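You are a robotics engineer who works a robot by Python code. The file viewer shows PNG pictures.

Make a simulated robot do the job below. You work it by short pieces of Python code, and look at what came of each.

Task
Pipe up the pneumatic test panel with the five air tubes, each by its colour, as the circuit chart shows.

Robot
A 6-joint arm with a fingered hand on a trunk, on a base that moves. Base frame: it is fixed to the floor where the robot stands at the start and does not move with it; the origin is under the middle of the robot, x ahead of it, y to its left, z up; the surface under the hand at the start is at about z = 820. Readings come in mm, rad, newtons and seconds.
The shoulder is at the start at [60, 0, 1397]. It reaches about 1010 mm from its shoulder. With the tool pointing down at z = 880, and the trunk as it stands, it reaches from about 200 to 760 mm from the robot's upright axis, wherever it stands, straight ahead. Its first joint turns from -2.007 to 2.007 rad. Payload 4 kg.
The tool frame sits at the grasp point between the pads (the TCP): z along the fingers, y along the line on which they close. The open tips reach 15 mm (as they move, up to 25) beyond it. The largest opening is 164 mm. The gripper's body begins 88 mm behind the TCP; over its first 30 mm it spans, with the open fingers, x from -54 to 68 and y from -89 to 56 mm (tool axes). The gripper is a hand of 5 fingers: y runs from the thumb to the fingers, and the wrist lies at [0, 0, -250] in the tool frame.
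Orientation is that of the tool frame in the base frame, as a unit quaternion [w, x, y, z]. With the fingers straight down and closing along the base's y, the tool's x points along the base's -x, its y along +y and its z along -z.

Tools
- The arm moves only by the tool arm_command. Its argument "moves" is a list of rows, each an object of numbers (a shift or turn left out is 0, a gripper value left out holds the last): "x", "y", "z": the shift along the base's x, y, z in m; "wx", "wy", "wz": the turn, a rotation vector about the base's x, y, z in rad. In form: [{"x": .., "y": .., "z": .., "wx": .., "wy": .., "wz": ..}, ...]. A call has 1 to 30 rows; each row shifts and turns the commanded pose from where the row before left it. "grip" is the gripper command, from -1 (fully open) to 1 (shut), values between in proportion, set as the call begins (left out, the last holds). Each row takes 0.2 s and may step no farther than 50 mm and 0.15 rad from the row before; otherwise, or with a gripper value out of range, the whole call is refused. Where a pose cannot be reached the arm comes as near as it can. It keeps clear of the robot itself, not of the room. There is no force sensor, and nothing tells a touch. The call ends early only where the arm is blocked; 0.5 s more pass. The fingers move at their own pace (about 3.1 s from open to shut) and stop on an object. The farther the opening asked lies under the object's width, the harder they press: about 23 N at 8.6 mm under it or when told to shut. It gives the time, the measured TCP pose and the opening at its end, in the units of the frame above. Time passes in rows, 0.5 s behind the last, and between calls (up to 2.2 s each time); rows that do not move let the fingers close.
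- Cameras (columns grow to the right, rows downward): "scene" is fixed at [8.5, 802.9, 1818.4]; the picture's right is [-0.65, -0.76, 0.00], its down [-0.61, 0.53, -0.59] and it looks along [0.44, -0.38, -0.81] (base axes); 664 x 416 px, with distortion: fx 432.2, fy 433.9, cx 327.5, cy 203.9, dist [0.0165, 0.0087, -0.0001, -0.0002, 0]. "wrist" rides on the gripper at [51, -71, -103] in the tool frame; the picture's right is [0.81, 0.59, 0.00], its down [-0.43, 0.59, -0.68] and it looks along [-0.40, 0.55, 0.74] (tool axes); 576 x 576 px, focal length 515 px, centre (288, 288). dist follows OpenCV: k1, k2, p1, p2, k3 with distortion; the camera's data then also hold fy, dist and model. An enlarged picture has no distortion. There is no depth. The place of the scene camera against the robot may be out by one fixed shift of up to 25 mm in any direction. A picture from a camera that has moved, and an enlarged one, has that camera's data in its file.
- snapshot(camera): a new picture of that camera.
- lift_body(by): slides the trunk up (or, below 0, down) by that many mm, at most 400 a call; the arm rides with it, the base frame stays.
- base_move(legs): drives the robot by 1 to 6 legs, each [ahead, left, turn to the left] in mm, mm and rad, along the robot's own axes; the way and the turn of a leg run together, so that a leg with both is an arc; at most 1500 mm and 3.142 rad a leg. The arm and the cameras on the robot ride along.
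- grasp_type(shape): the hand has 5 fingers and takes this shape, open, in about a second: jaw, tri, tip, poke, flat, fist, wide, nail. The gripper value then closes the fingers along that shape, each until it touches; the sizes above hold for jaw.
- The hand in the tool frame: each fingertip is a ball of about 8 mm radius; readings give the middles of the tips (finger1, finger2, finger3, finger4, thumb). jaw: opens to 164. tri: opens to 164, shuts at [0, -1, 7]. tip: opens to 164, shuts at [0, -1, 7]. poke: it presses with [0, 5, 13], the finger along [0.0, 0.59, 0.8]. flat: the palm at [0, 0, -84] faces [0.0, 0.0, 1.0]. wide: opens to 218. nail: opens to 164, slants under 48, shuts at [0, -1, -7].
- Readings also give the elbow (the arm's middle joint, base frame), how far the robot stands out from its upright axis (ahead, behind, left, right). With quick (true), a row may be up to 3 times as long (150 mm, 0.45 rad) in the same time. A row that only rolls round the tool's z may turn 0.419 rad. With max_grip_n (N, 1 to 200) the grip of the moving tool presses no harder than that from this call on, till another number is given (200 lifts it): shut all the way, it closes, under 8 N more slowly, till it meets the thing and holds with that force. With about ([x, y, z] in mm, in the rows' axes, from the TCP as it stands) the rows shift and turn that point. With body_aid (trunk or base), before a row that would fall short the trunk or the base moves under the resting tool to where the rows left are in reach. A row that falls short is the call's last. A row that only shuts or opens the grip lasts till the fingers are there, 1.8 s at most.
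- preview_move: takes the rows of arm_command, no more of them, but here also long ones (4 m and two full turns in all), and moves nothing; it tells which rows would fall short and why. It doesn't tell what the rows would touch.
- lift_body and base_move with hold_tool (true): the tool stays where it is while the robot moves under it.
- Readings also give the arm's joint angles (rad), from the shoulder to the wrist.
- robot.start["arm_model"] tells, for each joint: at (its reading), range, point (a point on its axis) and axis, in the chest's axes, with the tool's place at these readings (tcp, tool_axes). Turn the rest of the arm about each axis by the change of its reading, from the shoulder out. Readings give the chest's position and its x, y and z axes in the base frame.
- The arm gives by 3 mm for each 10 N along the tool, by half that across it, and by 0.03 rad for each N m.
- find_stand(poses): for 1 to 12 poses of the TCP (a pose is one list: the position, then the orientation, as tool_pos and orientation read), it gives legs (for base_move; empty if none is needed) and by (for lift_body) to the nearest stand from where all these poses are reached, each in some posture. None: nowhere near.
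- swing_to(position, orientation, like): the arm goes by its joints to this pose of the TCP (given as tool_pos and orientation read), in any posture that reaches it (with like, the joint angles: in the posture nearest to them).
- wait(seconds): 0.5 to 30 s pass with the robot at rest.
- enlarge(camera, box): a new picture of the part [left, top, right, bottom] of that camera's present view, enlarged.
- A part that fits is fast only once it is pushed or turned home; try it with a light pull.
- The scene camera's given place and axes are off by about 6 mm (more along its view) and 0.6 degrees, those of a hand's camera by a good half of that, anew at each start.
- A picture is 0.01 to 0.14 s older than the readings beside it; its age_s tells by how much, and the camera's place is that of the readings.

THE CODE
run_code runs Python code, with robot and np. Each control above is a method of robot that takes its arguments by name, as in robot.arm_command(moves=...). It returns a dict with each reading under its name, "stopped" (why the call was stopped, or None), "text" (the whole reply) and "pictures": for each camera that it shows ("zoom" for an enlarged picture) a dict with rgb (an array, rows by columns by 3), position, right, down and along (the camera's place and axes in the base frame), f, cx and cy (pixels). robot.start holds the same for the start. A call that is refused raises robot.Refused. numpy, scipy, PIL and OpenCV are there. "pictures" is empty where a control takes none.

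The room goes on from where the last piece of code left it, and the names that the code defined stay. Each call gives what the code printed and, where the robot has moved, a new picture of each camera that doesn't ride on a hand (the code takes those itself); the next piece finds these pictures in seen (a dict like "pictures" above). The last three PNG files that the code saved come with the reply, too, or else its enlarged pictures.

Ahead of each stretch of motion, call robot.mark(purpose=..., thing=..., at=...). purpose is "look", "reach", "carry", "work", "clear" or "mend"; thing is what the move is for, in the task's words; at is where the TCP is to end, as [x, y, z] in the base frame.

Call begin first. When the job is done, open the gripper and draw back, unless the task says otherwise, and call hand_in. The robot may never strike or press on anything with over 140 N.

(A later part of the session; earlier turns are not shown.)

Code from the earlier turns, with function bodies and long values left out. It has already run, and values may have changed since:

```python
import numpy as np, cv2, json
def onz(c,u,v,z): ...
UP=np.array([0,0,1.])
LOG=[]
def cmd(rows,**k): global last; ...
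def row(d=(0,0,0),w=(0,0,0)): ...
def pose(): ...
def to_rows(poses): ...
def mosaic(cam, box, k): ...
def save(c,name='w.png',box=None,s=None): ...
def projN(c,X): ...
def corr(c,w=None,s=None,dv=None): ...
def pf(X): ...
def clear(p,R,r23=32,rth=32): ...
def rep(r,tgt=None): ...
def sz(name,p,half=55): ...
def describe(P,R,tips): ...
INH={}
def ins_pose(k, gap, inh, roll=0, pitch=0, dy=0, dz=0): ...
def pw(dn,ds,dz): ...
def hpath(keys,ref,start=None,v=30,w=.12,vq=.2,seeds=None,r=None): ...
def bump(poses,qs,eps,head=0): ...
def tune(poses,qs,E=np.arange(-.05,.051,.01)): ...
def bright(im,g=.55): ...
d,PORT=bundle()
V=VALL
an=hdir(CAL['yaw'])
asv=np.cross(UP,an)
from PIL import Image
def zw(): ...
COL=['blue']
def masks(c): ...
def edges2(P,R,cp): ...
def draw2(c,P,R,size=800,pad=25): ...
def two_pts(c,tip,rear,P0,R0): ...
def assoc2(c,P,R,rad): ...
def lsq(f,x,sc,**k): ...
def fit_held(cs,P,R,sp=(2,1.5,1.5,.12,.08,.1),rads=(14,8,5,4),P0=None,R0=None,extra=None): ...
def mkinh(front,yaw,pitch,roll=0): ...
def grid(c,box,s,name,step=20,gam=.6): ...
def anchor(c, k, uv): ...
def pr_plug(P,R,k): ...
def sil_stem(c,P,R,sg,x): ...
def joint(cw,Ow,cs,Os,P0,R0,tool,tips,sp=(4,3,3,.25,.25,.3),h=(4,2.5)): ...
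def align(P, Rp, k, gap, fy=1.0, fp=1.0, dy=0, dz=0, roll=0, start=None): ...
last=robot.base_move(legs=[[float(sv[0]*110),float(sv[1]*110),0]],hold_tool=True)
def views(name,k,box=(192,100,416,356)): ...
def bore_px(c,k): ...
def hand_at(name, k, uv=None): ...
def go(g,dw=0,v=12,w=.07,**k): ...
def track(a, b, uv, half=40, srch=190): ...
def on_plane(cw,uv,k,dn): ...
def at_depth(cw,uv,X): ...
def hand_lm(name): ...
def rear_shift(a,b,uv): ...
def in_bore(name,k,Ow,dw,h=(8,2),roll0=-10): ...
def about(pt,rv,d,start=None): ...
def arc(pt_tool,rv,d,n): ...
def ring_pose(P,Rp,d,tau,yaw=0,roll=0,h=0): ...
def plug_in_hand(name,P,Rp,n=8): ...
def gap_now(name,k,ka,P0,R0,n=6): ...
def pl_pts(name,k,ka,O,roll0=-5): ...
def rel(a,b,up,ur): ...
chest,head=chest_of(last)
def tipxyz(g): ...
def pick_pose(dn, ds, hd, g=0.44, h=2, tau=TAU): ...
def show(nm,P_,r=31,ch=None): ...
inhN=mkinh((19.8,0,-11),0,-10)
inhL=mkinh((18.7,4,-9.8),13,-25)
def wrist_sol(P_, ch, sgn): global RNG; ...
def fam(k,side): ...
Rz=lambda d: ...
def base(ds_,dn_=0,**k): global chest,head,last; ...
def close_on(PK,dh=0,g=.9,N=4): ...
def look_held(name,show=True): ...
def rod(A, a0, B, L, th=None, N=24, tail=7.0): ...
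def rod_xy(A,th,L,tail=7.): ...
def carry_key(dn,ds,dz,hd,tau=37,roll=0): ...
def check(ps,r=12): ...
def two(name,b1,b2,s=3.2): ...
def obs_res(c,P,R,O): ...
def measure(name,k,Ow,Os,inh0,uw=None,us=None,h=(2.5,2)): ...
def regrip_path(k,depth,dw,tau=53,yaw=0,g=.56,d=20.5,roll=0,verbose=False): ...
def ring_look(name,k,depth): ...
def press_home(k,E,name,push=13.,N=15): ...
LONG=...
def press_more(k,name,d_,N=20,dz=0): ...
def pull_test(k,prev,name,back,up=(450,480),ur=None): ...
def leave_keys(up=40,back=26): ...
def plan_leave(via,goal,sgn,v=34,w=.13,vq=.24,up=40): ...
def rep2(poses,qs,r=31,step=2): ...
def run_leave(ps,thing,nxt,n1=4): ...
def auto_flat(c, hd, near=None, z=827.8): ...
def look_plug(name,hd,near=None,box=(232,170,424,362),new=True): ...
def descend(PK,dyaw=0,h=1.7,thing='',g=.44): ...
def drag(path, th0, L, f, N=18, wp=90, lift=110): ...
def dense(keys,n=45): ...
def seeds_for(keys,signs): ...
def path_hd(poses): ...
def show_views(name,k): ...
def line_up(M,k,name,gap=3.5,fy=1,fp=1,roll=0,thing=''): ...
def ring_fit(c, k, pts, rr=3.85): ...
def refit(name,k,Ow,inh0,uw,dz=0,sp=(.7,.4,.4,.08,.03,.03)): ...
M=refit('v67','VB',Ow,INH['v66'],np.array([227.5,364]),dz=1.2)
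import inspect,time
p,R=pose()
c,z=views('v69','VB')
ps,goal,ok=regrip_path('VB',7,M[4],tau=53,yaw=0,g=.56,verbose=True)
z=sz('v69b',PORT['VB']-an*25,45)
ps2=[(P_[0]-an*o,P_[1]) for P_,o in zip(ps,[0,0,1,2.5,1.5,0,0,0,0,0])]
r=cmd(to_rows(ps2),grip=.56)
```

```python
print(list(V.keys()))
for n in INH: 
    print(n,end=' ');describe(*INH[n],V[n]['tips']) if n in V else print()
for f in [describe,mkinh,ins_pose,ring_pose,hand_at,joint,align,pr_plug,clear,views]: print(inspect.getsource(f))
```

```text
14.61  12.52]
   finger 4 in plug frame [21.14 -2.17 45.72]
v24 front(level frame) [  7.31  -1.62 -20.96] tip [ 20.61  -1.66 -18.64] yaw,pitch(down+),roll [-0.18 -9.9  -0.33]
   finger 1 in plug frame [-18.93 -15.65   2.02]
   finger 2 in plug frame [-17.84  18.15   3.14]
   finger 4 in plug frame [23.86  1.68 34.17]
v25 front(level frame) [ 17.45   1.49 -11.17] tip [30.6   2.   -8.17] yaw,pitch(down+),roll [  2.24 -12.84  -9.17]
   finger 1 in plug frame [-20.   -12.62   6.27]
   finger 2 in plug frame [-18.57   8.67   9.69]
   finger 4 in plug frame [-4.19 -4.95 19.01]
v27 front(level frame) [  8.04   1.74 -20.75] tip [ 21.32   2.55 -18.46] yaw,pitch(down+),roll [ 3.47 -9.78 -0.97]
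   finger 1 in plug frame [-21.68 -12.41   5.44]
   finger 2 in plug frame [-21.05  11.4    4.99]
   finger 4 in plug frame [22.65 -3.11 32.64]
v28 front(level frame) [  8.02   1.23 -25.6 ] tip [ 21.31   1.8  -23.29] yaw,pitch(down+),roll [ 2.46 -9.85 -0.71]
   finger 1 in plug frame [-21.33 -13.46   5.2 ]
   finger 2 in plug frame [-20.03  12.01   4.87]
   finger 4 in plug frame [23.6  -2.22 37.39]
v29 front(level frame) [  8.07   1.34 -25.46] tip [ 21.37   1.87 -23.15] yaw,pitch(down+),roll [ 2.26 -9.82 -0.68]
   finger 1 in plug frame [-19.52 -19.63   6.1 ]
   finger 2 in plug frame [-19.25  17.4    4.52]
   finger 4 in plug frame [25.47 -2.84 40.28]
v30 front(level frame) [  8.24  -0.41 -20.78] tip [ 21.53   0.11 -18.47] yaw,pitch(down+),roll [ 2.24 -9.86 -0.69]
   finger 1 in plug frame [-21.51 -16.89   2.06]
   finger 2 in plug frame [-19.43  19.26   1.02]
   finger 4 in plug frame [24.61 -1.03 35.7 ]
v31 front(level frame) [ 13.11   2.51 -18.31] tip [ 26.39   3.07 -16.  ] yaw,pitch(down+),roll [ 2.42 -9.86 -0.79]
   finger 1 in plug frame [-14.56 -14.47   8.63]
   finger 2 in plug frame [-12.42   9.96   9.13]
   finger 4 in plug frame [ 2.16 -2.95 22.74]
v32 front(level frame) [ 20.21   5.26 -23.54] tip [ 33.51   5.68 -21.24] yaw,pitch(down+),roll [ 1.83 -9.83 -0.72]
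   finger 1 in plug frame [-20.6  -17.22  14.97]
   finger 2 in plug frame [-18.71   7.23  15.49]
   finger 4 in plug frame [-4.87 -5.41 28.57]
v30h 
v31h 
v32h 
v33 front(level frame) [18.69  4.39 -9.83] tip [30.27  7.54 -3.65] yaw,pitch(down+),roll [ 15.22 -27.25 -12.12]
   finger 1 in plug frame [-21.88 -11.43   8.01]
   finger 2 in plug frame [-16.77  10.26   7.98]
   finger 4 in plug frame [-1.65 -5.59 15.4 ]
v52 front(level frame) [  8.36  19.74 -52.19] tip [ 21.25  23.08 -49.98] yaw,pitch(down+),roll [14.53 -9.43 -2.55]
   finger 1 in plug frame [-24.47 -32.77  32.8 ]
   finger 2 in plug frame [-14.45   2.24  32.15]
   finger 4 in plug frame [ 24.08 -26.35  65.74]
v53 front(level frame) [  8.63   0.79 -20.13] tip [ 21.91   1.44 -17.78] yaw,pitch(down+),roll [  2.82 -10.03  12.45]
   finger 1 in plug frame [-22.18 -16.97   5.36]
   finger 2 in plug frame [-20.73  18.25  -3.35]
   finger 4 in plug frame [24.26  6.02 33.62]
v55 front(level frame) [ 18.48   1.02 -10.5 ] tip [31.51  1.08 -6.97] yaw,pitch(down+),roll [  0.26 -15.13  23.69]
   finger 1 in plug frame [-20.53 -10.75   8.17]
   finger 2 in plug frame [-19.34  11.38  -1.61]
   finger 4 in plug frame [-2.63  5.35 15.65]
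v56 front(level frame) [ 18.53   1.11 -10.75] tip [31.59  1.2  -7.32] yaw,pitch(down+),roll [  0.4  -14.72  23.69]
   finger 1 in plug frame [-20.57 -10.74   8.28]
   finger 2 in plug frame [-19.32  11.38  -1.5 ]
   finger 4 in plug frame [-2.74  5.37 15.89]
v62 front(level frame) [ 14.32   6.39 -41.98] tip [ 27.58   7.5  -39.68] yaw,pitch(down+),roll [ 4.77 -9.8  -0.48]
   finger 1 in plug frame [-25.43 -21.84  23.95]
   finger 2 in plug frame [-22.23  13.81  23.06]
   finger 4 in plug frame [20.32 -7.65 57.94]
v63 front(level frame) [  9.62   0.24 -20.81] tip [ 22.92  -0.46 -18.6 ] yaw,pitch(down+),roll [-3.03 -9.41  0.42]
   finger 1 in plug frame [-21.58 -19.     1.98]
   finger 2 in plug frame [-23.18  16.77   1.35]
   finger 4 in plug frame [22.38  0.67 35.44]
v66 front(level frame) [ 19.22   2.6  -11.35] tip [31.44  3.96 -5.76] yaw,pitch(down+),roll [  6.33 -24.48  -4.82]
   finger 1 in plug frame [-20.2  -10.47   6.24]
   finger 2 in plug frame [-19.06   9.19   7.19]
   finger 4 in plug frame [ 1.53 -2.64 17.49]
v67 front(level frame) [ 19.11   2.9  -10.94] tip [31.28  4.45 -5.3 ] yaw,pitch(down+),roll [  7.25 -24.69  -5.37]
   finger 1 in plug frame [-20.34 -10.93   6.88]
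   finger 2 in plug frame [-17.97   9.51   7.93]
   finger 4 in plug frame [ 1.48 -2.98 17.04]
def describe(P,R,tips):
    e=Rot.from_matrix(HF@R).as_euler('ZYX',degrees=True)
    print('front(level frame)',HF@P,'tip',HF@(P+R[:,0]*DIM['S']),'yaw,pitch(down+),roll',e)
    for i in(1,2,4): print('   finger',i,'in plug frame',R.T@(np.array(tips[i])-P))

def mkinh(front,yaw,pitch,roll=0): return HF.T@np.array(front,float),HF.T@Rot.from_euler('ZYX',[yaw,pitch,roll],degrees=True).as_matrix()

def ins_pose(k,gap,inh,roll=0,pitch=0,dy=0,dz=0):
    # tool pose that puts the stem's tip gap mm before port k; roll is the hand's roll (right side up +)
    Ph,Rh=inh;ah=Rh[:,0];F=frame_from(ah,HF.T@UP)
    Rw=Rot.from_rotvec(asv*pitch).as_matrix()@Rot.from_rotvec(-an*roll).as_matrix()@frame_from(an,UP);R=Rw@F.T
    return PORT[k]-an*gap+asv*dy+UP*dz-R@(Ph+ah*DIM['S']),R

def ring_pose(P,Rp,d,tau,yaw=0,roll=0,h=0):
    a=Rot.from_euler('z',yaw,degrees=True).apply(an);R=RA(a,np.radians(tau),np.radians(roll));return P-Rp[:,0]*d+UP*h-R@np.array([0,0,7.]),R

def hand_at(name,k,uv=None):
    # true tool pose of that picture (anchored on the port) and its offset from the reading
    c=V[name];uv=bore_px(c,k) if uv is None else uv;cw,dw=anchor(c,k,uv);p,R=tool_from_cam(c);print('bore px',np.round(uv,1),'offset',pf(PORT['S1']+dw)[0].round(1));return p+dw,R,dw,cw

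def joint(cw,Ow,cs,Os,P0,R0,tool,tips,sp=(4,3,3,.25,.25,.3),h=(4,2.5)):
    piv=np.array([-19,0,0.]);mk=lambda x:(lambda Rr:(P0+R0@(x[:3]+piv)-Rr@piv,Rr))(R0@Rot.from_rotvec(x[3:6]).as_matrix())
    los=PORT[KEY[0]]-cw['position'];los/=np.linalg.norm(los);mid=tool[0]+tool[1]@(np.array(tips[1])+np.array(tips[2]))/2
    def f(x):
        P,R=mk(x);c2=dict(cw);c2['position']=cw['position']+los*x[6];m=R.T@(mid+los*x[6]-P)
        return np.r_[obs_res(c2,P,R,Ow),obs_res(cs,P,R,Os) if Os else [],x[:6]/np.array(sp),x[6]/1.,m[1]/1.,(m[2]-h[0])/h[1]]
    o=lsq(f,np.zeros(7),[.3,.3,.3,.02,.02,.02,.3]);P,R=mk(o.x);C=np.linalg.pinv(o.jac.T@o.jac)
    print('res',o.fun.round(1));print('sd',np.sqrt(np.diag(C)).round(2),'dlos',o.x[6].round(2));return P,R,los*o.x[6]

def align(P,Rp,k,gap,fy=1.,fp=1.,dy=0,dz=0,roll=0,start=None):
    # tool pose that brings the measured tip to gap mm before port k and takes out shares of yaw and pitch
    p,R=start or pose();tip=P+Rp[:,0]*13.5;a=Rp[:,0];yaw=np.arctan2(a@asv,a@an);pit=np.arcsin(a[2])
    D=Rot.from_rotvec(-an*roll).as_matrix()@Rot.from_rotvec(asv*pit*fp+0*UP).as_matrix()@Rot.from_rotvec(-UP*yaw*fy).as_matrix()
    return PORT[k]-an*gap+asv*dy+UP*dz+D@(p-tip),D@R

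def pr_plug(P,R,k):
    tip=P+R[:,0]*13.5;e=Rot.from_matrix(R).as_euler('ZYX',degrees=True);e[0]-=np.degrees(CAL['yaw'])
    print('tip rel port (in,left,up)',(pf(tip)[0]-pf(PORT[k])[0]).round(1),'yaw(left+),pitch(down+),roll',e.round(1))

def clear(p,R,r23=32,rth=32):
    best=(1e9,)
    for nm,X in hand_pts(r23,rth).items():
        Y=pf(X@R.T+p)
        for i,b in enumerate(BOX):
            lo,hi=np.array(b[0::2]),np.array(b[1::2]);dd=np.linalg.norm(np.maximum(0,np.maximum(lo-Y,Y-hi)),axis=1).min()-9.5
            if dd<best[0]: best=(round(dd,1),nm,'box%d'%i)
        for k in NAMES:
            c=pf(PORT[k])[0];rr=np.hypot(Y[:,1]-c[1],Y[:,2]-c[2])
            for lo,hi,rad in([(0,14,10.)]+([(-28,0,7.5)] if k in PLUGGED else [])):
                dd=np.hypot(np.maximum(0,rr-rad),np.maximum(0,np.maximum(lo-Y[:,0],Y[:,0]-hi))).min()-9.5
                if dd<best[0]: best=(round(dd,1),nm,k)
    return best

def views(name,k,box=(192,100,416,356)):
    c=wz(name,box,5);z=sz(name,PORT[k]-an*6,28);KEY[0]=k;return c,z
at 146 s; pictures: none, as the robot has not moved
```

```python
print([k for k in V.keys()][-48:])
for i,(rows,k,r) in list(enumerate(LOG))[-42:]:
    d=np.sum([[x['x'],x['y'],x['z']] for x in rows],0)*1000;print(i,len(rows),k,(pf(PORT['S1']+d)[0]).round(1),np.round(r['time'],1) if 'time' in r else '',pf(np.array(r['tool_pos']))[0].round(1),r['fingertips'][1],r['fingertips'][2])
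```

```text
['v24', 'v25', 'v26', 'v27', 'v28', 'v29', 'v30', 'v31', 'v32', 'v33', 'v34', 'v35', 'v36', 'v37', 'v38', 'v39', 'v40', 'v40w', 'v41', 'v42', 'v43', 'v44', 'v45', 'v46', 'v47', 'v48', 'v49', 'v50', 'v51', 'v52', 'v53', 'v54', 'v55', 'v56', 'v57', 'v58', 'v59', 'v60', 'v61', 'v62', 'v63', 'v64', 'v65', 'v66', 'v67', 'v68', 'v69', 'v70']
25 1 {} [0. 0. 5.]  [-95.   27.9 -22.4] [13.1, 26.6, 6.6] [-12.4, 26.7, 7.1]
26 1 {'grip': 0.44} [0. 0. 0.]  [-94.9  28.  -22.6] [19.0, 24.3, 7.0] [-18.0, 26.3, 7.7]
27 1 {} [-1.5 -0.9 -4.5]  [-98.6  28.8 -26.8] [18.1, 24.9, 5.9] [-18.1, 25.1, 7.3]
28 5 {'grip': 0.9, 'max_grip_n': 4} [-2.9 -7.9 -8.1]  [-102.5   19.5  -34.8] [12.5, 10.3, 6.7] [-12.0, 9.2, 7.1]
29 4 {} [ 0.  0. 25.]  [-99.5  17.5 -11.1] [12.5, 10.3, 6.7] [-12.0, 9.2, 7.1]
30 15 {} [ 59.6 -18.   25.5]  [-40.3   2.4  12.2] [11.1, 9.3, 5.8] [-11.1, 10.0, 7.6]
31 7 {} [7.6 0.4 0.3]  [-31.1   0.3  13.1] [11.1, 9.3, 5.8] [-11.1, 10.0, 7.6]
32 3 {} [7.3 0.  1.1]  [-25.   1.  15.] [11.1, 9.3, 5.8] [-10.1, 10.2, 6.3]
33 2 {} [ 3. -0.  0.]  [-23.3   0.3  14.4] [12.1, 10.4, 7.1] [-10.1, 10.5, 6.2]
34 2 {} [ 0.  0. -3.]  [-21.8   0.8  12.4] [10.9, 10.0, 6.2] [-9.5, 10.4, 7.0]
35 2 {} [ 3. -0.  0.]  [-20.3   0.2  12. ] [10.9, 10.0, 6.2] [-10.2, 11.4, 6.9]
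36 2 {} [ 4.  -0.   1.5]  [-16.9  -1.2  13.7] [10.8, 9.8, 6.1] [-10.2, 11.4, 6.9]
37 4 {} [-2.9  0.   5.8]  [-17.3   0.3  21.1] [11.3, 8.8, 6.3] [-11.6, 13.0, 7.6]
38 2 {} [ 4.  -0.  -0.6]  [-14.1   1.1  19. ] [11.3, 8.8, 6.3] [-11.6, 13.0, 7.6]
39 3 {'grip': 0.52} [ 2.  0. 12.]  [-10.7   1.6  32.7] [16.8, 22.1, 7.1] [-16.5, 22.4, 6.3]
40 8 {} [-21.4  -1.9 -30.4]  [-34.7  -1.8   0.7] [16.1, 22.8, 6.9] [-16.5, 22.4, 6.3]
41 4 {'grip': 1, 'max_grip_n': 12} [2.  1.6 0.5]  [-30.5  -0.1   3. ] [9.0, 12.9, 8.9] [-8.9, 11.8, 7.6]
42 4 {} [10.  0.  0.]  [-27.3   0.1   3.2] [9.6, 12.0, 7.9] [-9.0, 11.0, 6.4]
43 3 {'max_grip_n': 20} [ 5.1  0.9 -2.1]  [-23.    2.1   3.3] [8.9, 11.9, 7.4] [-9.0, 11.0, 6.4]
44 2 {} [ 3.  -0.  -0.6]  [-21.3   1.    2.1] [8.9, 11.9, 7.4] [-9.0, 11.0, 6.4]
45 4 {} [-12.    0.    1.2]  [-24.4   0.9   3.9] [9.1, 10.5, 7.2] [-8.9, 10.0, 7.3]
46 10 {'grip': 0.44, 'max_grip_n': 4} [-62.9 -28.   56.5]  [-87.5 -27.5  54.8] [18.0, 25.0, 6.1] [-18.4, 24.6, 7.3]
47 9 {} [ -34.3 -133.6  -73.7]  [-120.2 -294.3  -18.8] [18.0, 25.0, 6.1] [-18.4, 24.6, 7.3]
48 10 {} [ 37.3 -62.5  -7.2]  [ -82.8 -355.9  -27.1] [18.0, 25.0, 6.1] [-18.4, 24.6, 7.3]
49 6 {} [ -9.8 -61.1  -0.2]  [ -92.7 -416.8  -26.5] [18.0, 25.0, 6.1] [-18.4, 24.6, 7.3]
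50 5 {} [ 1.3 29.2 -0.6]  [ -90.7 -388.1  -27.2] [18.0, 25.0, 6.1] [-18.3, 25.6, 6.4]
51 5 {'grip': 0.9, 'max_grip_n': 4} [-2.4  7.6 -8. ]  [ -93.  -379.3  -34.3] [12.2, 10.8, 7.2] [-12.7, 10.3, 6.0]
52 16 {} [ 53.4 126.6  48.3]  [ -39.2 -253.6   13.2] [12.2, 10.8, 7.2] [-12.0, 9.9, 7.8]
53 4 {} [ 8.1  1.  -1.9]  [ -30.3 -252.9   12.2] [12.2, 10.8, 7.2] [-12.0, 9.9, 7.8]
54 4 {} [11.  -0.2  0.3]  [ -21.4 -252.8   10.8] [12.2, 10.8, 7.2] [-12.0, 9.9, 7.8]
55 8 {'grip': 0.56} [-11.5   1.3  -8.8]  [ -31.9 -249.9    1.3] [14.7, 22.0, 7.6] [-15.2, 20.8, 6.8]
56 9 {'grip': 1, 'max_grip_n': 15} [13.  -2.1  4. ]  [ -23.9 -253.4    7.6] [8.7, 10.9, 6.6] [-9.3, 16.1, 6.4]
57 3 {'max_grip_n': 20} [ 5.5 -0.  -0.8]  [ -21.6 -253.2    7.3] [9.2, 11.0, 6.3] [-10.8, 16.2, 7.2]
58 4 {} [-12.5  -0.    0. ]  [ -22.7 -254.4    7.9] [8.3, 9.8, 6.6] [-9.0, 15.0, 6.5]
59 20 {'grip': 0.44, 'max_grip_n': 4} [-109.   -85.5  -13.4]  [-135.9 -339.1   -6.7] [17.6, 25.3, 5.9] [-18.2, 25.5, 6.6]
60 6 {} [ -6.6   1.3 -21.4]  [-141.2 -339.4  -28.2] [17.6, 25.3, 5.9] [-18.2, 25.5, 6.6]
61 5 {'grip': 0.9, 'max_grip_n': 4} [-0.5 -7.1 -8.6]  [-141.8 -346.2  -35.4] [12.8, 10.1, 6.4] [-12.5, 8.7, 7.3]
62 4 {'max_grip_n': 7} [ 0.  0. 22.]  [-141.8 -344.5  -12.8] [11.6, 8.6, 6.1] [-12.5, 8.7, 7.3]
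63 25 {} [ 98.9 161.4  27.6]  [ -43.8 -185.1   13.2] [9.6, 10.3, 8.4] [-10.1, 11.0, 7.9]
64 6 {} [13.5 -2.   1.3]  [ -30.3 -185.7   12.8] [10.0, 9.8, 7.5] [-10.6, 9.7, 7.3]
65 5 {} [10.  -0.3  0.6]  [ -19.2 -184.8   13.9] [10.0, 9.8, 7.5] [-9.7, 11.1, 7.5]
66 9 {'grip': 0.56} [-12.4   0.7 -12.7]  [ -31.8 -183.5    1.9] [8.6, 25.6, 5.8] [-12.2, 19.3, 5.4]
at 146 s; pictures: none, as the robot has not moved
```

```python
s_=robot.snapshot(camera='wrist');print(s_.get('fingertips'));save(bright(s_['pictures']['wrist']['rgb'],.6),'a.png',s=1.6)
z=robot.enlarge(camera='scene',box=[220,190,400,330])['pictures']['zoom'];save(bright(z['rgb'],.7),'b.png',s=1.7);print(z['rgb'].shape)
```

```text
None
(415, 664, 3)
at 146 s; pictures: a.png, b.png
```

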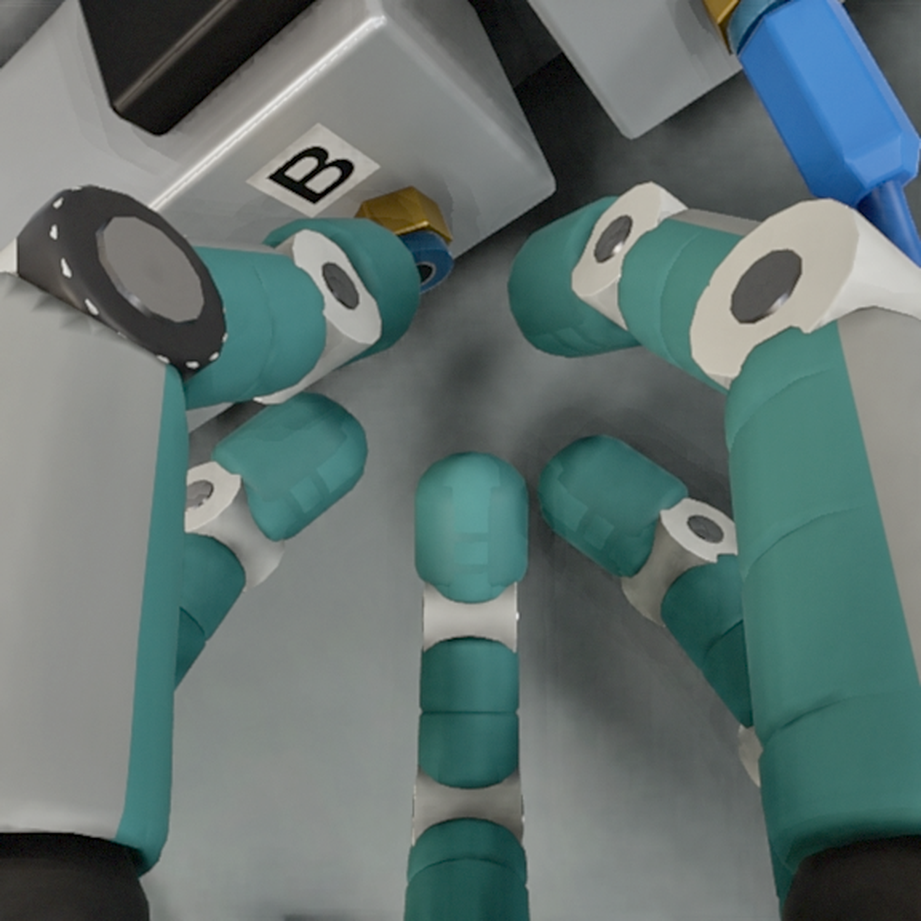

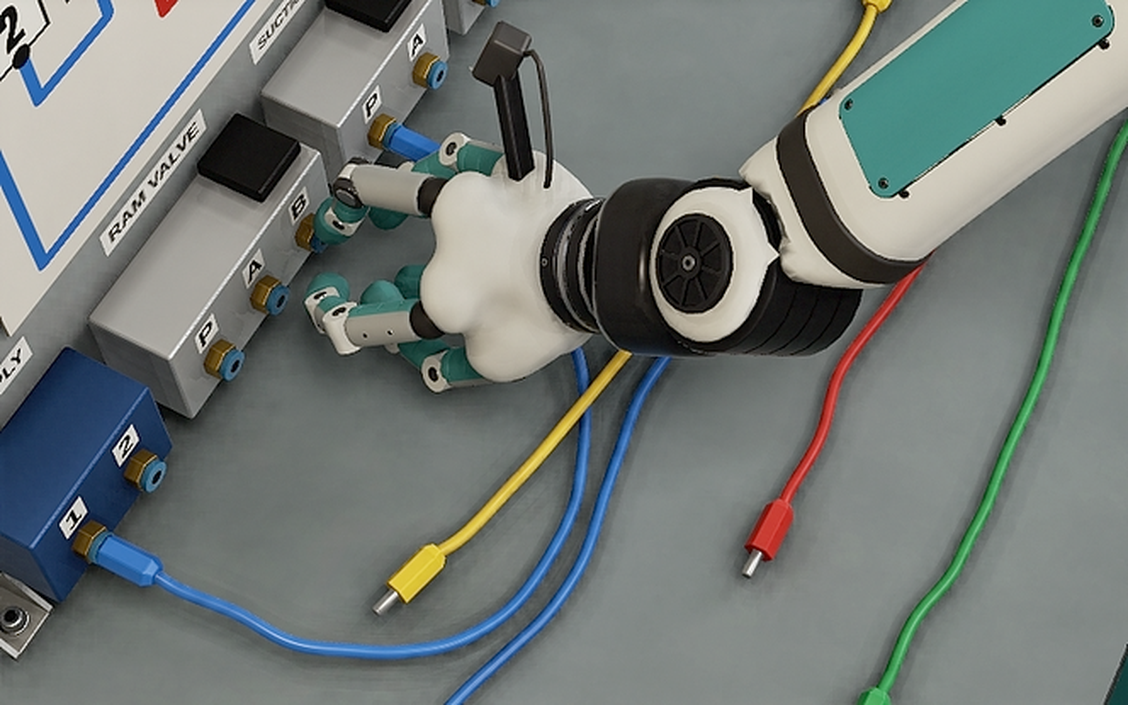

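```python
print(last['text']);print(LOG[55][2]['fingertips'])
save(np.hstack([bright(V[n]['rgb'],.7) for n in('v58','v70')]),'a.png',s=.55)
```

```text
t: 145.4
tool_pos: [527.5, 538.6, 878.3]
orientation: [-0.371, 0.737, -0.504, 0.254]
grip_width: 35.7
shape: jaw
fingertips: [[24.0, -7.5, 7.5], [8.6, 25.6, 5.8], [-12.2, 19.3, 5.4], [-25.1, -7.7, 5.8], [-0.1, -25.9, 7.7]]
joint angles: [-1.059, 0.707, 0.0, 1.723, 1.401, -0.536, 2.217]
elbow: [194.6, 204.6, 1310.1]
joints allow a turn about the tool's z of: [0.698, -5.236]
trunk travel left (down, up): [-595.0, 395.0]
robot x, y, heading: [4.8, -18.9, -0.008]
stands out: [549.0, 309.0, 615.0, 308.0]
chest position: [5.1, -13.7, 1066.7]
chest axes: [[1.0, -0.0089, -0.0008], [0.0089, 1.0, -0.0028], [0.0008, 0.0028, 1.0]]
[[24.5, -7.8, 6.7], [14.7, 22.0, 7.6], [-15.2, 20.8, 6.8], [-24.4, -7.8, 7.2], [0.3, -25.4, 7.1]]
at 146 s; pictures: a.png
```

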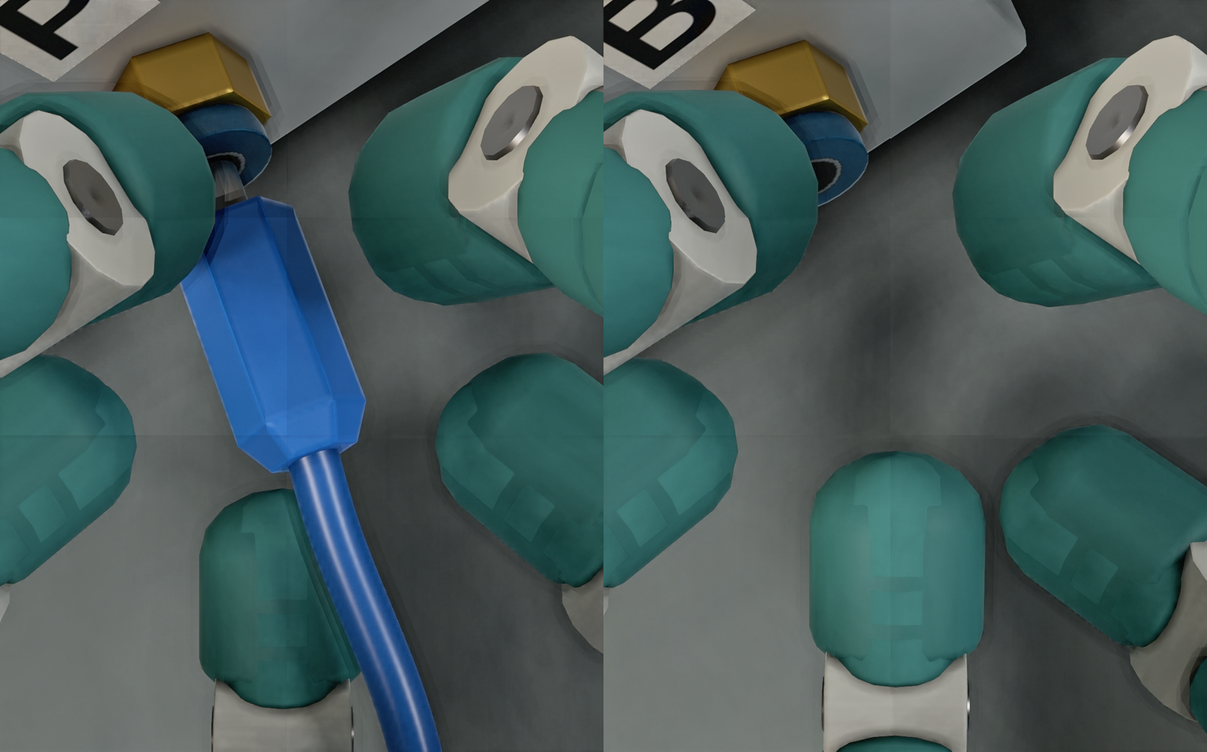

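```python
for i,(rows,k,r) in list(enumerate(LOG))[:27]:
    d=np.sum([[x['x'],x['y'],x['z']] for x in rows],0)*1000;print(i,len(rows),k,(pf(PORT['S1']+d)[0]).round(1),pf(np.array(r['tool_pos']))[0].round(1),r['fingertips'][1],r['fingertips'][2],r['grip_width'])
for i in range(60,67): print(i,LOG[i][2]['fingertips'],LOG[i][2]['grip_width'])
for i in range(51,56): print(i,LOG[i][2]['fingertips'],LOG[i][2]['grip_width'])
```

```text
0 10 {'grip': 0.42} [ 25.3  65.2 -85. ] [-193.3 -137.2  327.2] [18.8, 24.8, 6.8] [-19.0, 25.1, 7.4] 48.1
1 26 {} [ 74.8 114.5  28.7] [-122.1  -23.6  355.8] [19.2, 26.3, 6.5] [-19.0, 25.6, 6.9] 48.1
2 8 {} [ 23.3  40.3 -40.4] [-97.4  15.5 -15.3] [19.2, 26.3, 6.5] [-19.0, 25.6, 6.9] 48.1
3 3 {} [  0.    0.  -10.3] [-97.5  16.2 -25.6] [19.0, 24.3, 6.0] [-18.8, 24.9, 5.4] 48.0
4 3 {'grip': 0.7} [ 0.   0.  -0.6] [-98.2  17.9 -27.5] [11.1, 17.8, 7.1] [-13.6, 18.4, 8.0] 23.9
5 6 {} [ 0.  0. 55.] [-97.3  17.8  28.4] [11.8, 15.8, 5.9] [-12.4, 15.5, 5.6] 24.9
6 6 {'grip': 0.45} [ -0.    1.2 -55.4] [-97.5  18.4 -26.2] [18.7, 24.0, 6.0] [-17.8, 24.1, 5.8] 45.9
7 3 {'grip': 0.78} [ 0.   0.  -3.7] [-97.9  18.1 -30.8] [11.2, 6.2, 2.3] [-11.3, 6.1, 1.5] 24.9
8 6 {} [-6.7 -0.1 45. ] [-104.3   18.2   12.9] [10.0, 13.0, 7.2] [-10.1, 13.9, 6.5] 19.3
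9 7 {'grip': 0.45} [  5.8   5.4 -41.3] [-100.1   22.8  -26.1] [17.6, 23.9, 5.3] [-17.4, 23.7, 6.3] 46.1
10 3 {'grip': 0.76, 'max_grip_n': 11} [-1.3  1.5 -3.7] [-101.    24.9  -30.1] [11.7, 10.6, 4.1] [-13.2, 11.2, 4.5] 27.3
11 3 {'grip': 0.45} [-0.1  2.5  0. ] [-99.8  28.2 -25.3] [15.2, 26.7, 4.5] [-14.6, 24.8, 3.3] 49.7
12 3 {'grip': 0.8, 'max_grip_n': 9} [0. 0. 0.] [-99.8  27.1 -31.8] [12.3, 11.6, 3.5] [-11.3, 9.7, 3.3] 20.2
13 4 {} [ 0.  0. 12.] [-98.4  27.1 -17.7] [12.3, 11.6, 3.5] [-11.3, 9.7, 3.3] 20.1
14 20 {} [ 58.6 -23.1  33. ] [-43.1   4.9  14.6] [12.0, 10.2, 4.4] [-11.0, 10.9, 4.1] 20.0
15 10 {} [-22.7   3.1 -55.8] [-64.9   9.1 -38.3] [12.1, 6.0, 1.7] [-9.8, 7.8, 2.0] 18.9
16 7 {} [-30.   -0.5   6.4] [-92.7   8.2 -33.2] [12.5, 11.4, 7.4] [-11.2, 12.0, 7.9] 14.9
17 3 {'grip': 0.42} [ 7.5  2.7 10. ] [-87.   12.3 -23.9] [13.4, 35.1, 3.8] [-16.5, 33.8, 4.6] 55.5
18 5 {'grip': 0.48} [-3.8 -1.4 40. ] [-91.5   7.8  15.6] [17.0, 24.0, 6.8] [-16.3, 23.1, 7.6] 42.4
19 14 {'grip': 0.48, 'max_grip_n': 14} [ -2.7  21.2 -31.5] [-93.   29.8 -17.1] [17.2, 23.1, 6.3] [-17.0, 23.4, 7.1] 42.5
20 3 {} [ -2.1   1.1 -11. ] [-95.5  32.4 -28.4] [17.2, 24.2, 6.5] [-16.6, 22.7, 6.5] 42.8
21 6 {'grip': 0.78} [-3.1 -5.8 -8.2] [-99.1  24.4 -35.9] [10.8, 7.9, 2.7] [-10.8, 7.3, 2.9] 24.6
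22 4 {} [ 0.  0. 24.] [-98.5  26.2 -10.6] [11.8, 13.9, 7.1] [-10.7, 13.7, 7.3] 18.2
23 3 {} [  0.   0. -16.] [-98.5  24.3 -28.3] [11.5, 14.1, 6.2] [-10.7, 13.7, 7.3] 18.0
24 2 {'grip': 0.52, 'max_grip_n': 4} [ 1.9  3.5 -0.5] [-97.5  28.8 -28.3] [11.9, 23.0, 3.0] [-11.9, 24.0, 3.0] 42.4
25 1 {} [0. 0. 5.] [-95.   27.9 -22.4] [13.1, 26.6, 6.6] [-12.4, 26.7, 7.1] 40.2
26 1 {'grip': 0.44} [0. 0. 0.] [-94.9  28.  -22.6] [19.0, 24.3, 7.0] [-18.0, 26.3, 7.7] 45.6
60 [[28.5, -10.5, 6.0], [17.6, 25.3, 5.9], [-18.2, 25.5, 6.6], [-29.7, -10.6, 5.6], [0.2, -30.7, 6.8]] 46.5
61 [[9.9, -2.9, 5.1], [12.8, 10.1, 6.4], [-12.5, 8.7, 7.3], [-11.1, -4.0, 5.7], [0.3, -10.7, 6.7]] 11.9
62 [[8.5, -3.6, 5.0], [11.6, 8.6, 6.1], [-12.5, 8.7, 7.3], [-10.1, -3.6, 5.0], [0.3, -10.7, 6.7]] 10.6
63 [[10.7, -4.3, 6.3], [9.6, 10.3, 8.4], [-10.1, 11.0, 7.9], [-12.0, -3.7, 7.0], [-0.8, -13.1, 6.2]] 8.0
64 [[10.7, -4.3, 6.3], [10.0, 9.8, 7.5], [-10.6, 9.7, 7.3], [-12.0, -3.7, 7.0], [-0.8, -13.1, 6.2]] 8.0
65 [[10.7, -4.3, 6.3], [10.0, 9.8, 7.5], [-9.7, 11.1, 7.5], [-12.0, -3.7, 7.0], [-0.8, -13.1, 6.2]] 8.0
66 [[24.0, -7.5, 7.5], [8.6, 25.6, 5.8], [-12.2, 19.3, 5.4], [-25.1, -7.7, 5.8], [-0.1, -25.9, 7.7]] 35.7
51 [[10.0, -2.8, 4.6], [12.2, 10.8, 7.2], [-12.7, 10.3, 6.0], [-9.6, -3.1, 4.9], [-0.3, -10.5, 4.7]] 11.5
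52 [[10.0, -2.8, 4.6], [12.2, 10.8, 7.2], [-12.0, 9.9, 7.8], [-9.6, -3.1, 4.9], [0.4, -11.4, 5.3]] 11.0
53 [[10.0, -2.8, 4.6], [12.2, 10.8, 7.2], [-12.0, 9.9, 7.8], [-9.6, -3.1, 4.9], [0.4, -11.4, 5.3]] 11.0
54 [[10.0, -2.8, 4.6], [12.2, 10.8, 7.2], [-12.0, 9.9, 7.8], [-9.6, -3.1, 4.9], [0.1, -11.0, 5.5]] 11.3
55 [[24.5, -7.8, 6.7], [14.7, 22.0, 7.6], [-15.2, 20.8, 6.8], [-24.4, -7.8, 7.2], [0.3, -25.4, 7.1]] 35.4
at 146 s; pictures: none, as the robot has not moved
```

```python
def scz(box,name=None,s=1.6):
    z=robot.enlarge(camera='scene',box=list(box))['pictures']['zoom'];z['cam']='scene';im=grid(z,(0,0,z['rgb'].shape[1],z['rgb'].shape[0]),s,name or 'a.png',40,.7);return z
def spf(z,u,v,h=827.5): return pf(onz(corr(z),u,v,h))[0][:2].round(1)
def topview(name='a.png',dn=(-420,40),ds=(-720,220),s=1.25,h=826):
    # scene picture laid flat on the table plane, in the panel frame (up = into the panel, left = +ds)
    c=mosaic('scene',[200,120,480,400],3) ;c['cam']='scene';cc=corr(c);D,S=np.meshgrid(np.arange(dn[1],dn[0],-1/s),np.arange(ds[1],ds[0],-1/s),indexing='ij')
    X=PORT['S1']+D[...,None]*an+S[...,None]*asv;X[...,2]=h;uv=projN(cc,X.reshape(-1,3)).reshape(*D.shape,2).astype(np.float32);im=cv2.remap(bright(c['rgb'],.75),uv[...,0],uv[...,1],cv2.INTER_CUBIC)
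    for v in range(-(-dn[0]//50)*50,dn[1],50): y=int((dn[1]-v)*s);cv2.line(im,(0,y),(10,y),(255,255,0));cv2.putText(im,str(v),(12,y+4),0,.4,(255,255,0))
    for v in range(-(-ds[0]//50)*50,ds[1],50): x=int((ds[1]-v)*s);cv2.line(im,(x,len(im)-10),(x,len(im)),(255,255,0));cv2.putText(im,str(v),(x-14,len(im)-14),0,.4,(255,255,0))
    for v in range(-(-dn[0]//50)*50,dn[1],50):
        for w in range(-(-ds[0]//50)*50,ds[1],50): cv2.circle(im,(int((ds[1]-w)*s),int((dn[1]-v)*s)),1,(255,255,255),-1)
    Image.fromarray(im).save(name);return c
c=topview('b.png');z=scz((256,280,320,320))
```

```text
at 146 s; pictures: b.png, a.png
```

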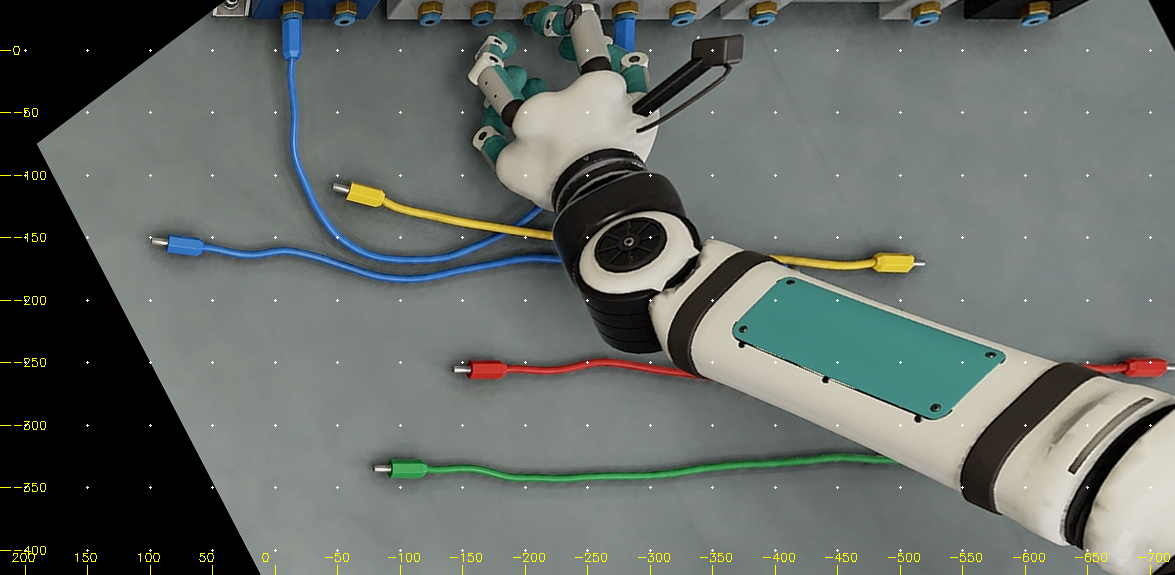

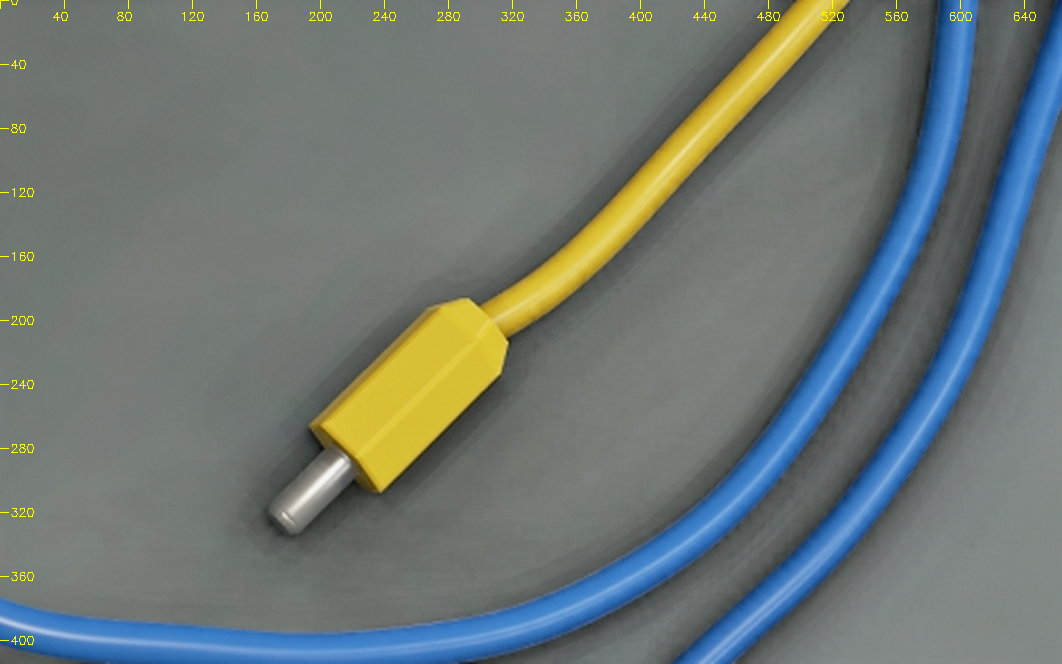

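```python
f_=spf(z,216,287);t_=spf(z,180,324);r_=spf(z,300,205);print(f_,t_,r_);hd=np.degrees(np.arctan2(*(t_-r_)[[1,0]]));m_=f_-21*(t_-r_)/np.linalg.norm(t_-r_);print(hd,m_)
print([LOG[i][2]['grip_width'] for i in range(28,40)])
goal=pick_pose(m_[0],m_[1],hd,h=22)
for sg in(1,-1): print(wrist_sol(goal,chest,sg).round(2))
for ih in(inhN,inhL,INH['v67']):
    g_=ins_pose('VB',5,ih);print([wrist_sol(g_,chest,sg)[4:].round(2) for sg in(1,-1)])
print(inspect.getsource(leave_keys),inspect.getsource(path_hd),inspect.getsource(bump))
```

```text
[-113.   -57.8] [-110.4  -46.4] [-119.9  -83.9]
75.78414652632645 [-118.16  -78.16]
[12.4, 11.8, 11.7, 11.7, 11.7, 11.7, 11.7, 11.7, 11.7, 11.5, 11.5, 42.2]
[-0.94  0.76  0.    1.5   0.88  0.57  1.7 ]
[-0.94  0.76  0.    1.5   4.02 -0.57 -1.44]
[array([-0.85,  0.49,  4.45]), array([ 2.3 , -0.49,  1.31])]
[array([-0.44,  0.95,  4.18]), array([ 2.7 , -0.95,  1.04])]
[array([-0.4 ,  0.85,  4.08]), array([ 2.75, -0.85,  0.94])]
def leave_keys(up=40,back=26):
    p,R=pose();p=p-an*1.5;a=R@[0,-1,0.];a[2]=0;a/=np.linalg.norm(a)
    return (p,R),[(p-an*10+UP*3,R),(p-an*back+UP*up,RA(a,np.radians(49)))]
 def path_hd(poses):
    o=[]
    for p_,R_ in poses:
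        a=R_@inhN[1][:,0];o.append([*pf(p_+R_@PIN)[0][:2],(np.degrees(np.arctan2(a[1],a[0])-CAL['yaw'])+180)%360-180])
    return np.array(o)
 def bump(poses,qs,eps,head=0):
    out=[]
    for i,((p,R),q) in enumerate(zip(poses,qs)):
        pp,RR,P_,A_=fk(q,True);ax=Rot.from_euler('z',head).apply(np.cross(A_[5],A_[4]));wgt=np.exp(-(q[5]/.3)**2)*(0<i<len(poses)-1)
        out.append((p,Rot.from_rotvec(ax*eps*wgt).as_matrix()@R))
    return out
at 146 s; pictures: none, as the robot has not moved
```

```python
COL[0]='yellow'
st=pose();poses,qs=hpath([pw(-42,-183,8),pw(-78,-150,18),pw(-112,-92,0),goal],np.array([0,0,7.]),start=st,seeds=[None,None,None,wrist_sol(goal,chest,1)],v=30,w=.13,vq=.24);rep2(poses,qs,step=1);ps=tune(poses,qs,np.arange(-.02,.021,.004))
```

```text
0 [ -25. -185.   -2.] tau 53 [ 1.41 -0.53  2.2 ] (np.float64(4.9), 'th', 'VB') low 24
1 [ -30. -185.    1.] tau 53 [ 1.39 -0.5   2.19] (np.float64(9.9), 'th', 'VB') low 27
2 [ -39. -184.    7.] tau 51 [ 1.36 -0.43  2.16] (np.float64(19.3), 'th', 'VB') low 33
3 [ -51. -178.   11.] tau 49 [ 1.32 -0.34  2.11] (np.float64(31.5), 'th', 'VB') low 38
4 [ -62. -168.   15.] tau 47 [ 1.27 -0.24  2.07] (np.float64(39.1), 'f1', 'VB') low 42
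5 [ -72. -156.   18.] tau 46 [ 1.23 -0.15  2.03] (np.float64(46.6), 'f1', 'VB') low 45
6 [ -82. -145.   18.] tau 44 [ 1.18 -0.05  1.98] (np.float64(54.7), 'f1', 'VB') low 46
7 [ -93. -131.   15.] tau 42 [1.13 0.05 1.93] (np.float64(60.0), 'f1', 'VA') low 44
8 [-100. -120.   11.] tau 41 [1.09 0.14 1.89] (np.float64(65.1), 'f1', 'VA') low 40
9 [-106. -108.    6.] tau 40 [1.04 0.23 1.85] (np.float64(68.1), 'f1', 'VA') low 36
10 [-111.  -96.    1.] tau 39 [1.   0.31 1.81] (np.float64(68.9), 'f1', 'VP') low 32
11 [-113.  -84.   -3.] tau 38 [0.96 0.4  1.77] (np.float64(66.2), 'f1', 'VP') low 28
12 [-114.  -72.   -7.] tau 37 [0.92 0.48 1.74] (np.float64(62.2), 'f1', 'VP') low 24
13 [-114.  -63.  -10.] tau 37 [0.9  0.53 1.71] (np.float64(59.5), 'f1', 'VP') low 21
14 [-113.  -59.  -12.] tau 37 [0.88 0.56 1.7 ] (np.float64(58.5), 'f1', 'VP') low 19
ok eps [0.0, 0.004, 0.008]
at 146 s; pictures: scene
```

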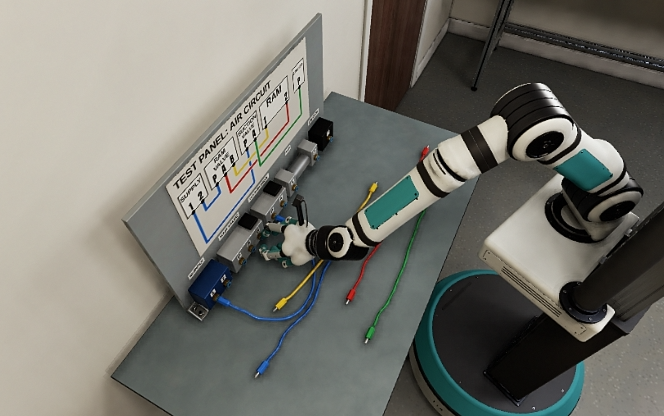

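```python
robot.mark(purpose='mend',thing='pick up the yellow tube\'s left plug again',at=goal[0].tolist())
r=cmd(to_rows(ps),grip=.44,max_grip_n=4);rep(r,goal);print(r['fingertips']);PK=look_plug('v71',76)
```

```text
t 149.2 stop None tcp [609.72 423.55 870.4 ] cam-tcp [610.16 421.28 870.23] w 45.9 q [-0.941, 0.744, 0.0, 1.52, 0.894, 0.562, 1.679]
 tips [18.3, 24.9, 5.6] [-17.7, 25.1, 6.1] [-0.1, -31.0, 7.3]
 err [ 0.81 -3.19  0.27] rot(mrad) [-1.77  0.22  1.22]
[[30.1, -10.4, 7.5], [18.3, 24.9, 5.6], [-17.7, 25.1, 6.1], [-28.8, -9.2, 6.2], [-0.1, -31.0, 7.3]]
score 82 pinch place pf [-118.6  -77.9  -48.4] heading,pitch,roll [75.3  2.2  0.1]
 tips rel. to pinch place (fwd,left,up) [[-3.6, -20.4, 22.7], [-3.8, 15.6, 22.2]] hand yaw off 0.6
at 149 s; pictures: scene, a.png
```

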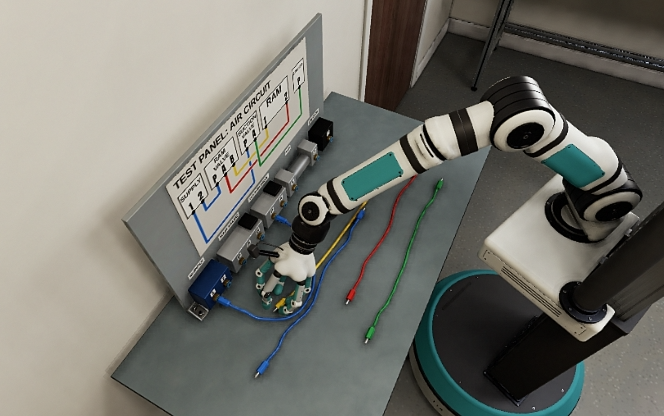

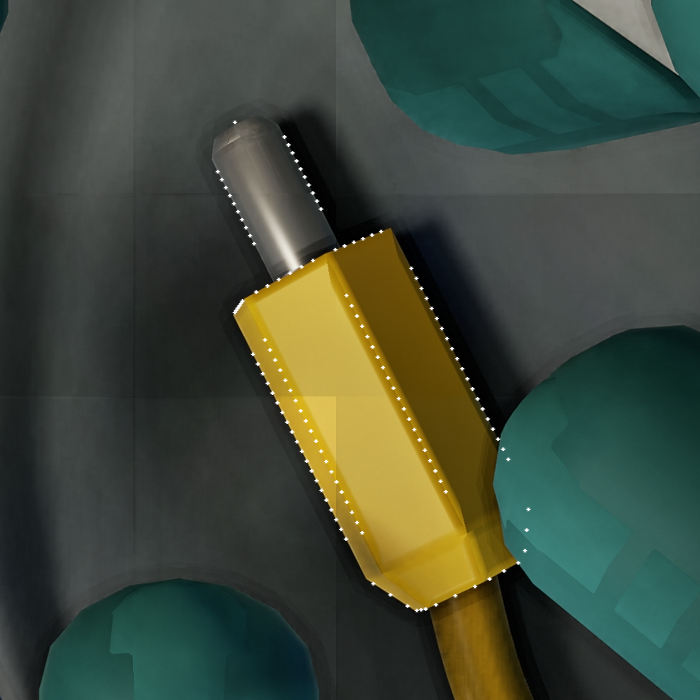

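```python
descend(PK,0,thing='the yellow tube\'s left plug');PK=look_plug('v72',75)
t0=time.time()
th0=np.radians(np.interp(np.arange(18),[0,2,6,12,17],[76,80,82,84,88])+180);Ly=405
C={'A':[(-118,-78,75),(-105,-125,60),(-80,-165,28),(-44,-185,0)],
   'B':[(-118,-78,75),(-115,-140,65),(-105,-200,30),(-75,-205,5),(-44,-185,0)],
   'C':[(-118,-78,75),(-100,-150,62),(-80,-230,30),(-55,-235,5),(-44,-185,0)],
   'D':[(-118,-78,75),(-70,-100,55),(-45,-150,25),(-44,-185,0)],
   'E':[(-118,-78,75),(-130,-130,50),(-120,-175,10),(-85,-185,-15),(-44,-185,0)],
   'F':[(-118,-78,75),(-90,-130,50),(-55,-175,10),(-44,-190,-20),(-44,-185,0)]}
for k_,v_ in C.items():
    m,X=drag(dense(v_),th0,Ly,3e-7);print(k_,(m[::4]*1000).round(1),'end',(m[-1]*1000).round(1),X[[4,9,17]].round(0).tolist())
print(time.time()-t0)
```

```text
t 150.5 stop None tcp [606.97 429.3  848.8 ] cam-tcp [608.07 425.96 850.33] w 45.9 q [-0.951, 0.778, 0.0, 1.518, 0.934, 0.531, 1.648]
 tips [18.3, 24.9, 5.6] [-17.7, 25.1, 6.1] [-0.1, -31.0, 7.3]
 err [-1.    1.28 -0.09] rot(mrad) [-4.85  1.34  1.13]
score 80 pinch place pf [-119.   -78.8  -48.1] heading,pitch,roll [75.3  2.5 -0. ]
 tips rel. to pinch place (fwd,left,up) [[1.1, -17.2, 2.6], [1.2, 18.8, 2.1]] hand yaw off 0.1
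A [ 1.7  0.7  0.7  0.9  1.2  1.8  2.7  4.   6.5  9.2 11.6 13.5] end 13.5 [[-142.0, -244.0], [-179.0, -349.0], [-177.0, -529.0]]
B [ 1.7  0.4  0.4  0.5  0.8  1.7  3.1  7.3 12.7 14.1 14.4 14.5] end 14.5 [[-140.0, -246.0], [-179.0, -351.0], [-192.0, -530.0]]
C [ 1.7  0.  -0.3 -0.5 -0.6 -0.5 -0.1  2.3  9.7 12.6 14.9 16. ] end 16.0 [[-137.0, -250.0], [-173.0, -356.0], [-199.0, -534.0]]
D [ 1.7 -0.  -0.7 -0.8 -0.4  0.1  0.5  1.   1.9  2.9  4.1  5.4] end 5.4 [[-152.0, -226.0], [-192.0, -329.0], [-173.0, -508.0]]
E [ 1.7  2.6  3.7  4.6  5.6  7.   9.5 15.3 18.  16.8 14.   8.9] end 8.9 [[-150.0, -231.0], [-197.0, -332.0], [-182.0, -510.0]]
F [ 1.7  0.8  1.   1.3  1.8  2.8  5.7 10.  15.6 18.4 14.9  7.2] end 7.2 [[-149.0, -233.0], [-183.0, -338.0], [-176.0, -518.0]]
3.8383677005767822
at 151 s; pictures: scene, a.png
```

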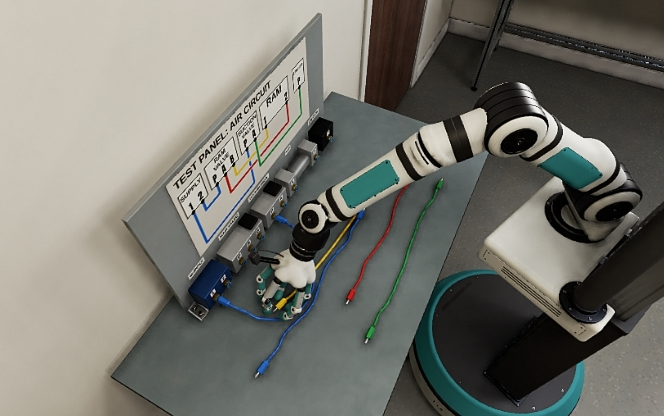

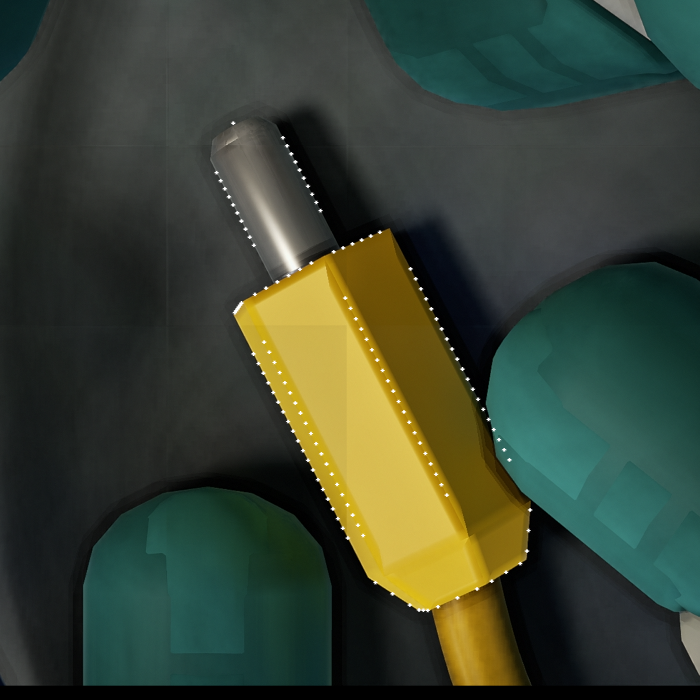

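```python
robot.mark(purpose='reach',thing='pinch the yellow tube\'s left plug',at=(pose()[0]-UP*8).tolist());close_on(PK);look_held('v73')
C={'D':[(-118,-78,75),(-70,-100,55),(-45,-150,25),(-44,-185,0)],
   'G':[(-118,-78,75),(-75,-85,56),(-48,-120,35),(-44,-185,0)],
   'H':[(-118,-78,75),(-80,-80,60),(-50,-105,42),(-44,-150,18),(-44,-185,0)],
   'I':[(-118,-78,75),(-80,-85,58),(-50,-120,33),(-44,-155,13),(-44,-185,0)]}
for k_,v_ in C.items():
    m,X=drag(dense(v_),th0,Ly,3e-7);print(k_,(m[::4]*1000).round(1),'end',(m[-1]*1000).round(1),X[[4,9,17]].round(0).tolist())
```

```text
t 152.0 stop None tcp [605.31 417.14 840.9 ] cam-tcp [605.27 416.59 842.02] w 11.5 q [-0.939, 0.777, 0.0, 1.546, 0.97, 0.524, 1.595]
 tips [13.4, 11.1, 6.7] [-12.3, 10.7, 7.3] [0.2, -10.8, 5.1]
[[10.1, -3.5, 4.9], [13.4, 11.1, 6.7], [-12.3, 10.7, 7.3], [-11.1, -2.9, 5.2], [0.2, -10.8, 5.1]] [840.3 830.1 829.9 839.7 844.5]
D [ 1.7 -0.  -0.7 -0.8 -0.4  0.1  0.5  1.   1.9  2.9  4.1  5.4] end 5.4 [[-152.0, -226.0], [-192.0, -329.0], [-173.0, -508.0]]
G [1.7 1.2 1.6 2.3 1.6 1.1 1.4 2.2 2.7 3.1 3.5 3.9] end 3.9 [[-155.0, -221.0], [-197.0, -323.0], [-172.0, -500.0]]
H [1.7 1.1 1.6 2.3 0.9 0.8 1.7 2.2 2.6 3.  3.4 3.7] end 3.7 [[-155.0, -221.0], [-199.0, -321.0], [-173.0, -499.0]]
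I [1.7 1.1 1.5 2.2 1.5 1.6 2.1 2.9 3.4 3.7 3.7 3.5] end 3.5 [[-155.0, -220.0], [-198.0, -321.0], [-171.0, -498.0]]
at 152 s; pictures: scene, a.png
```

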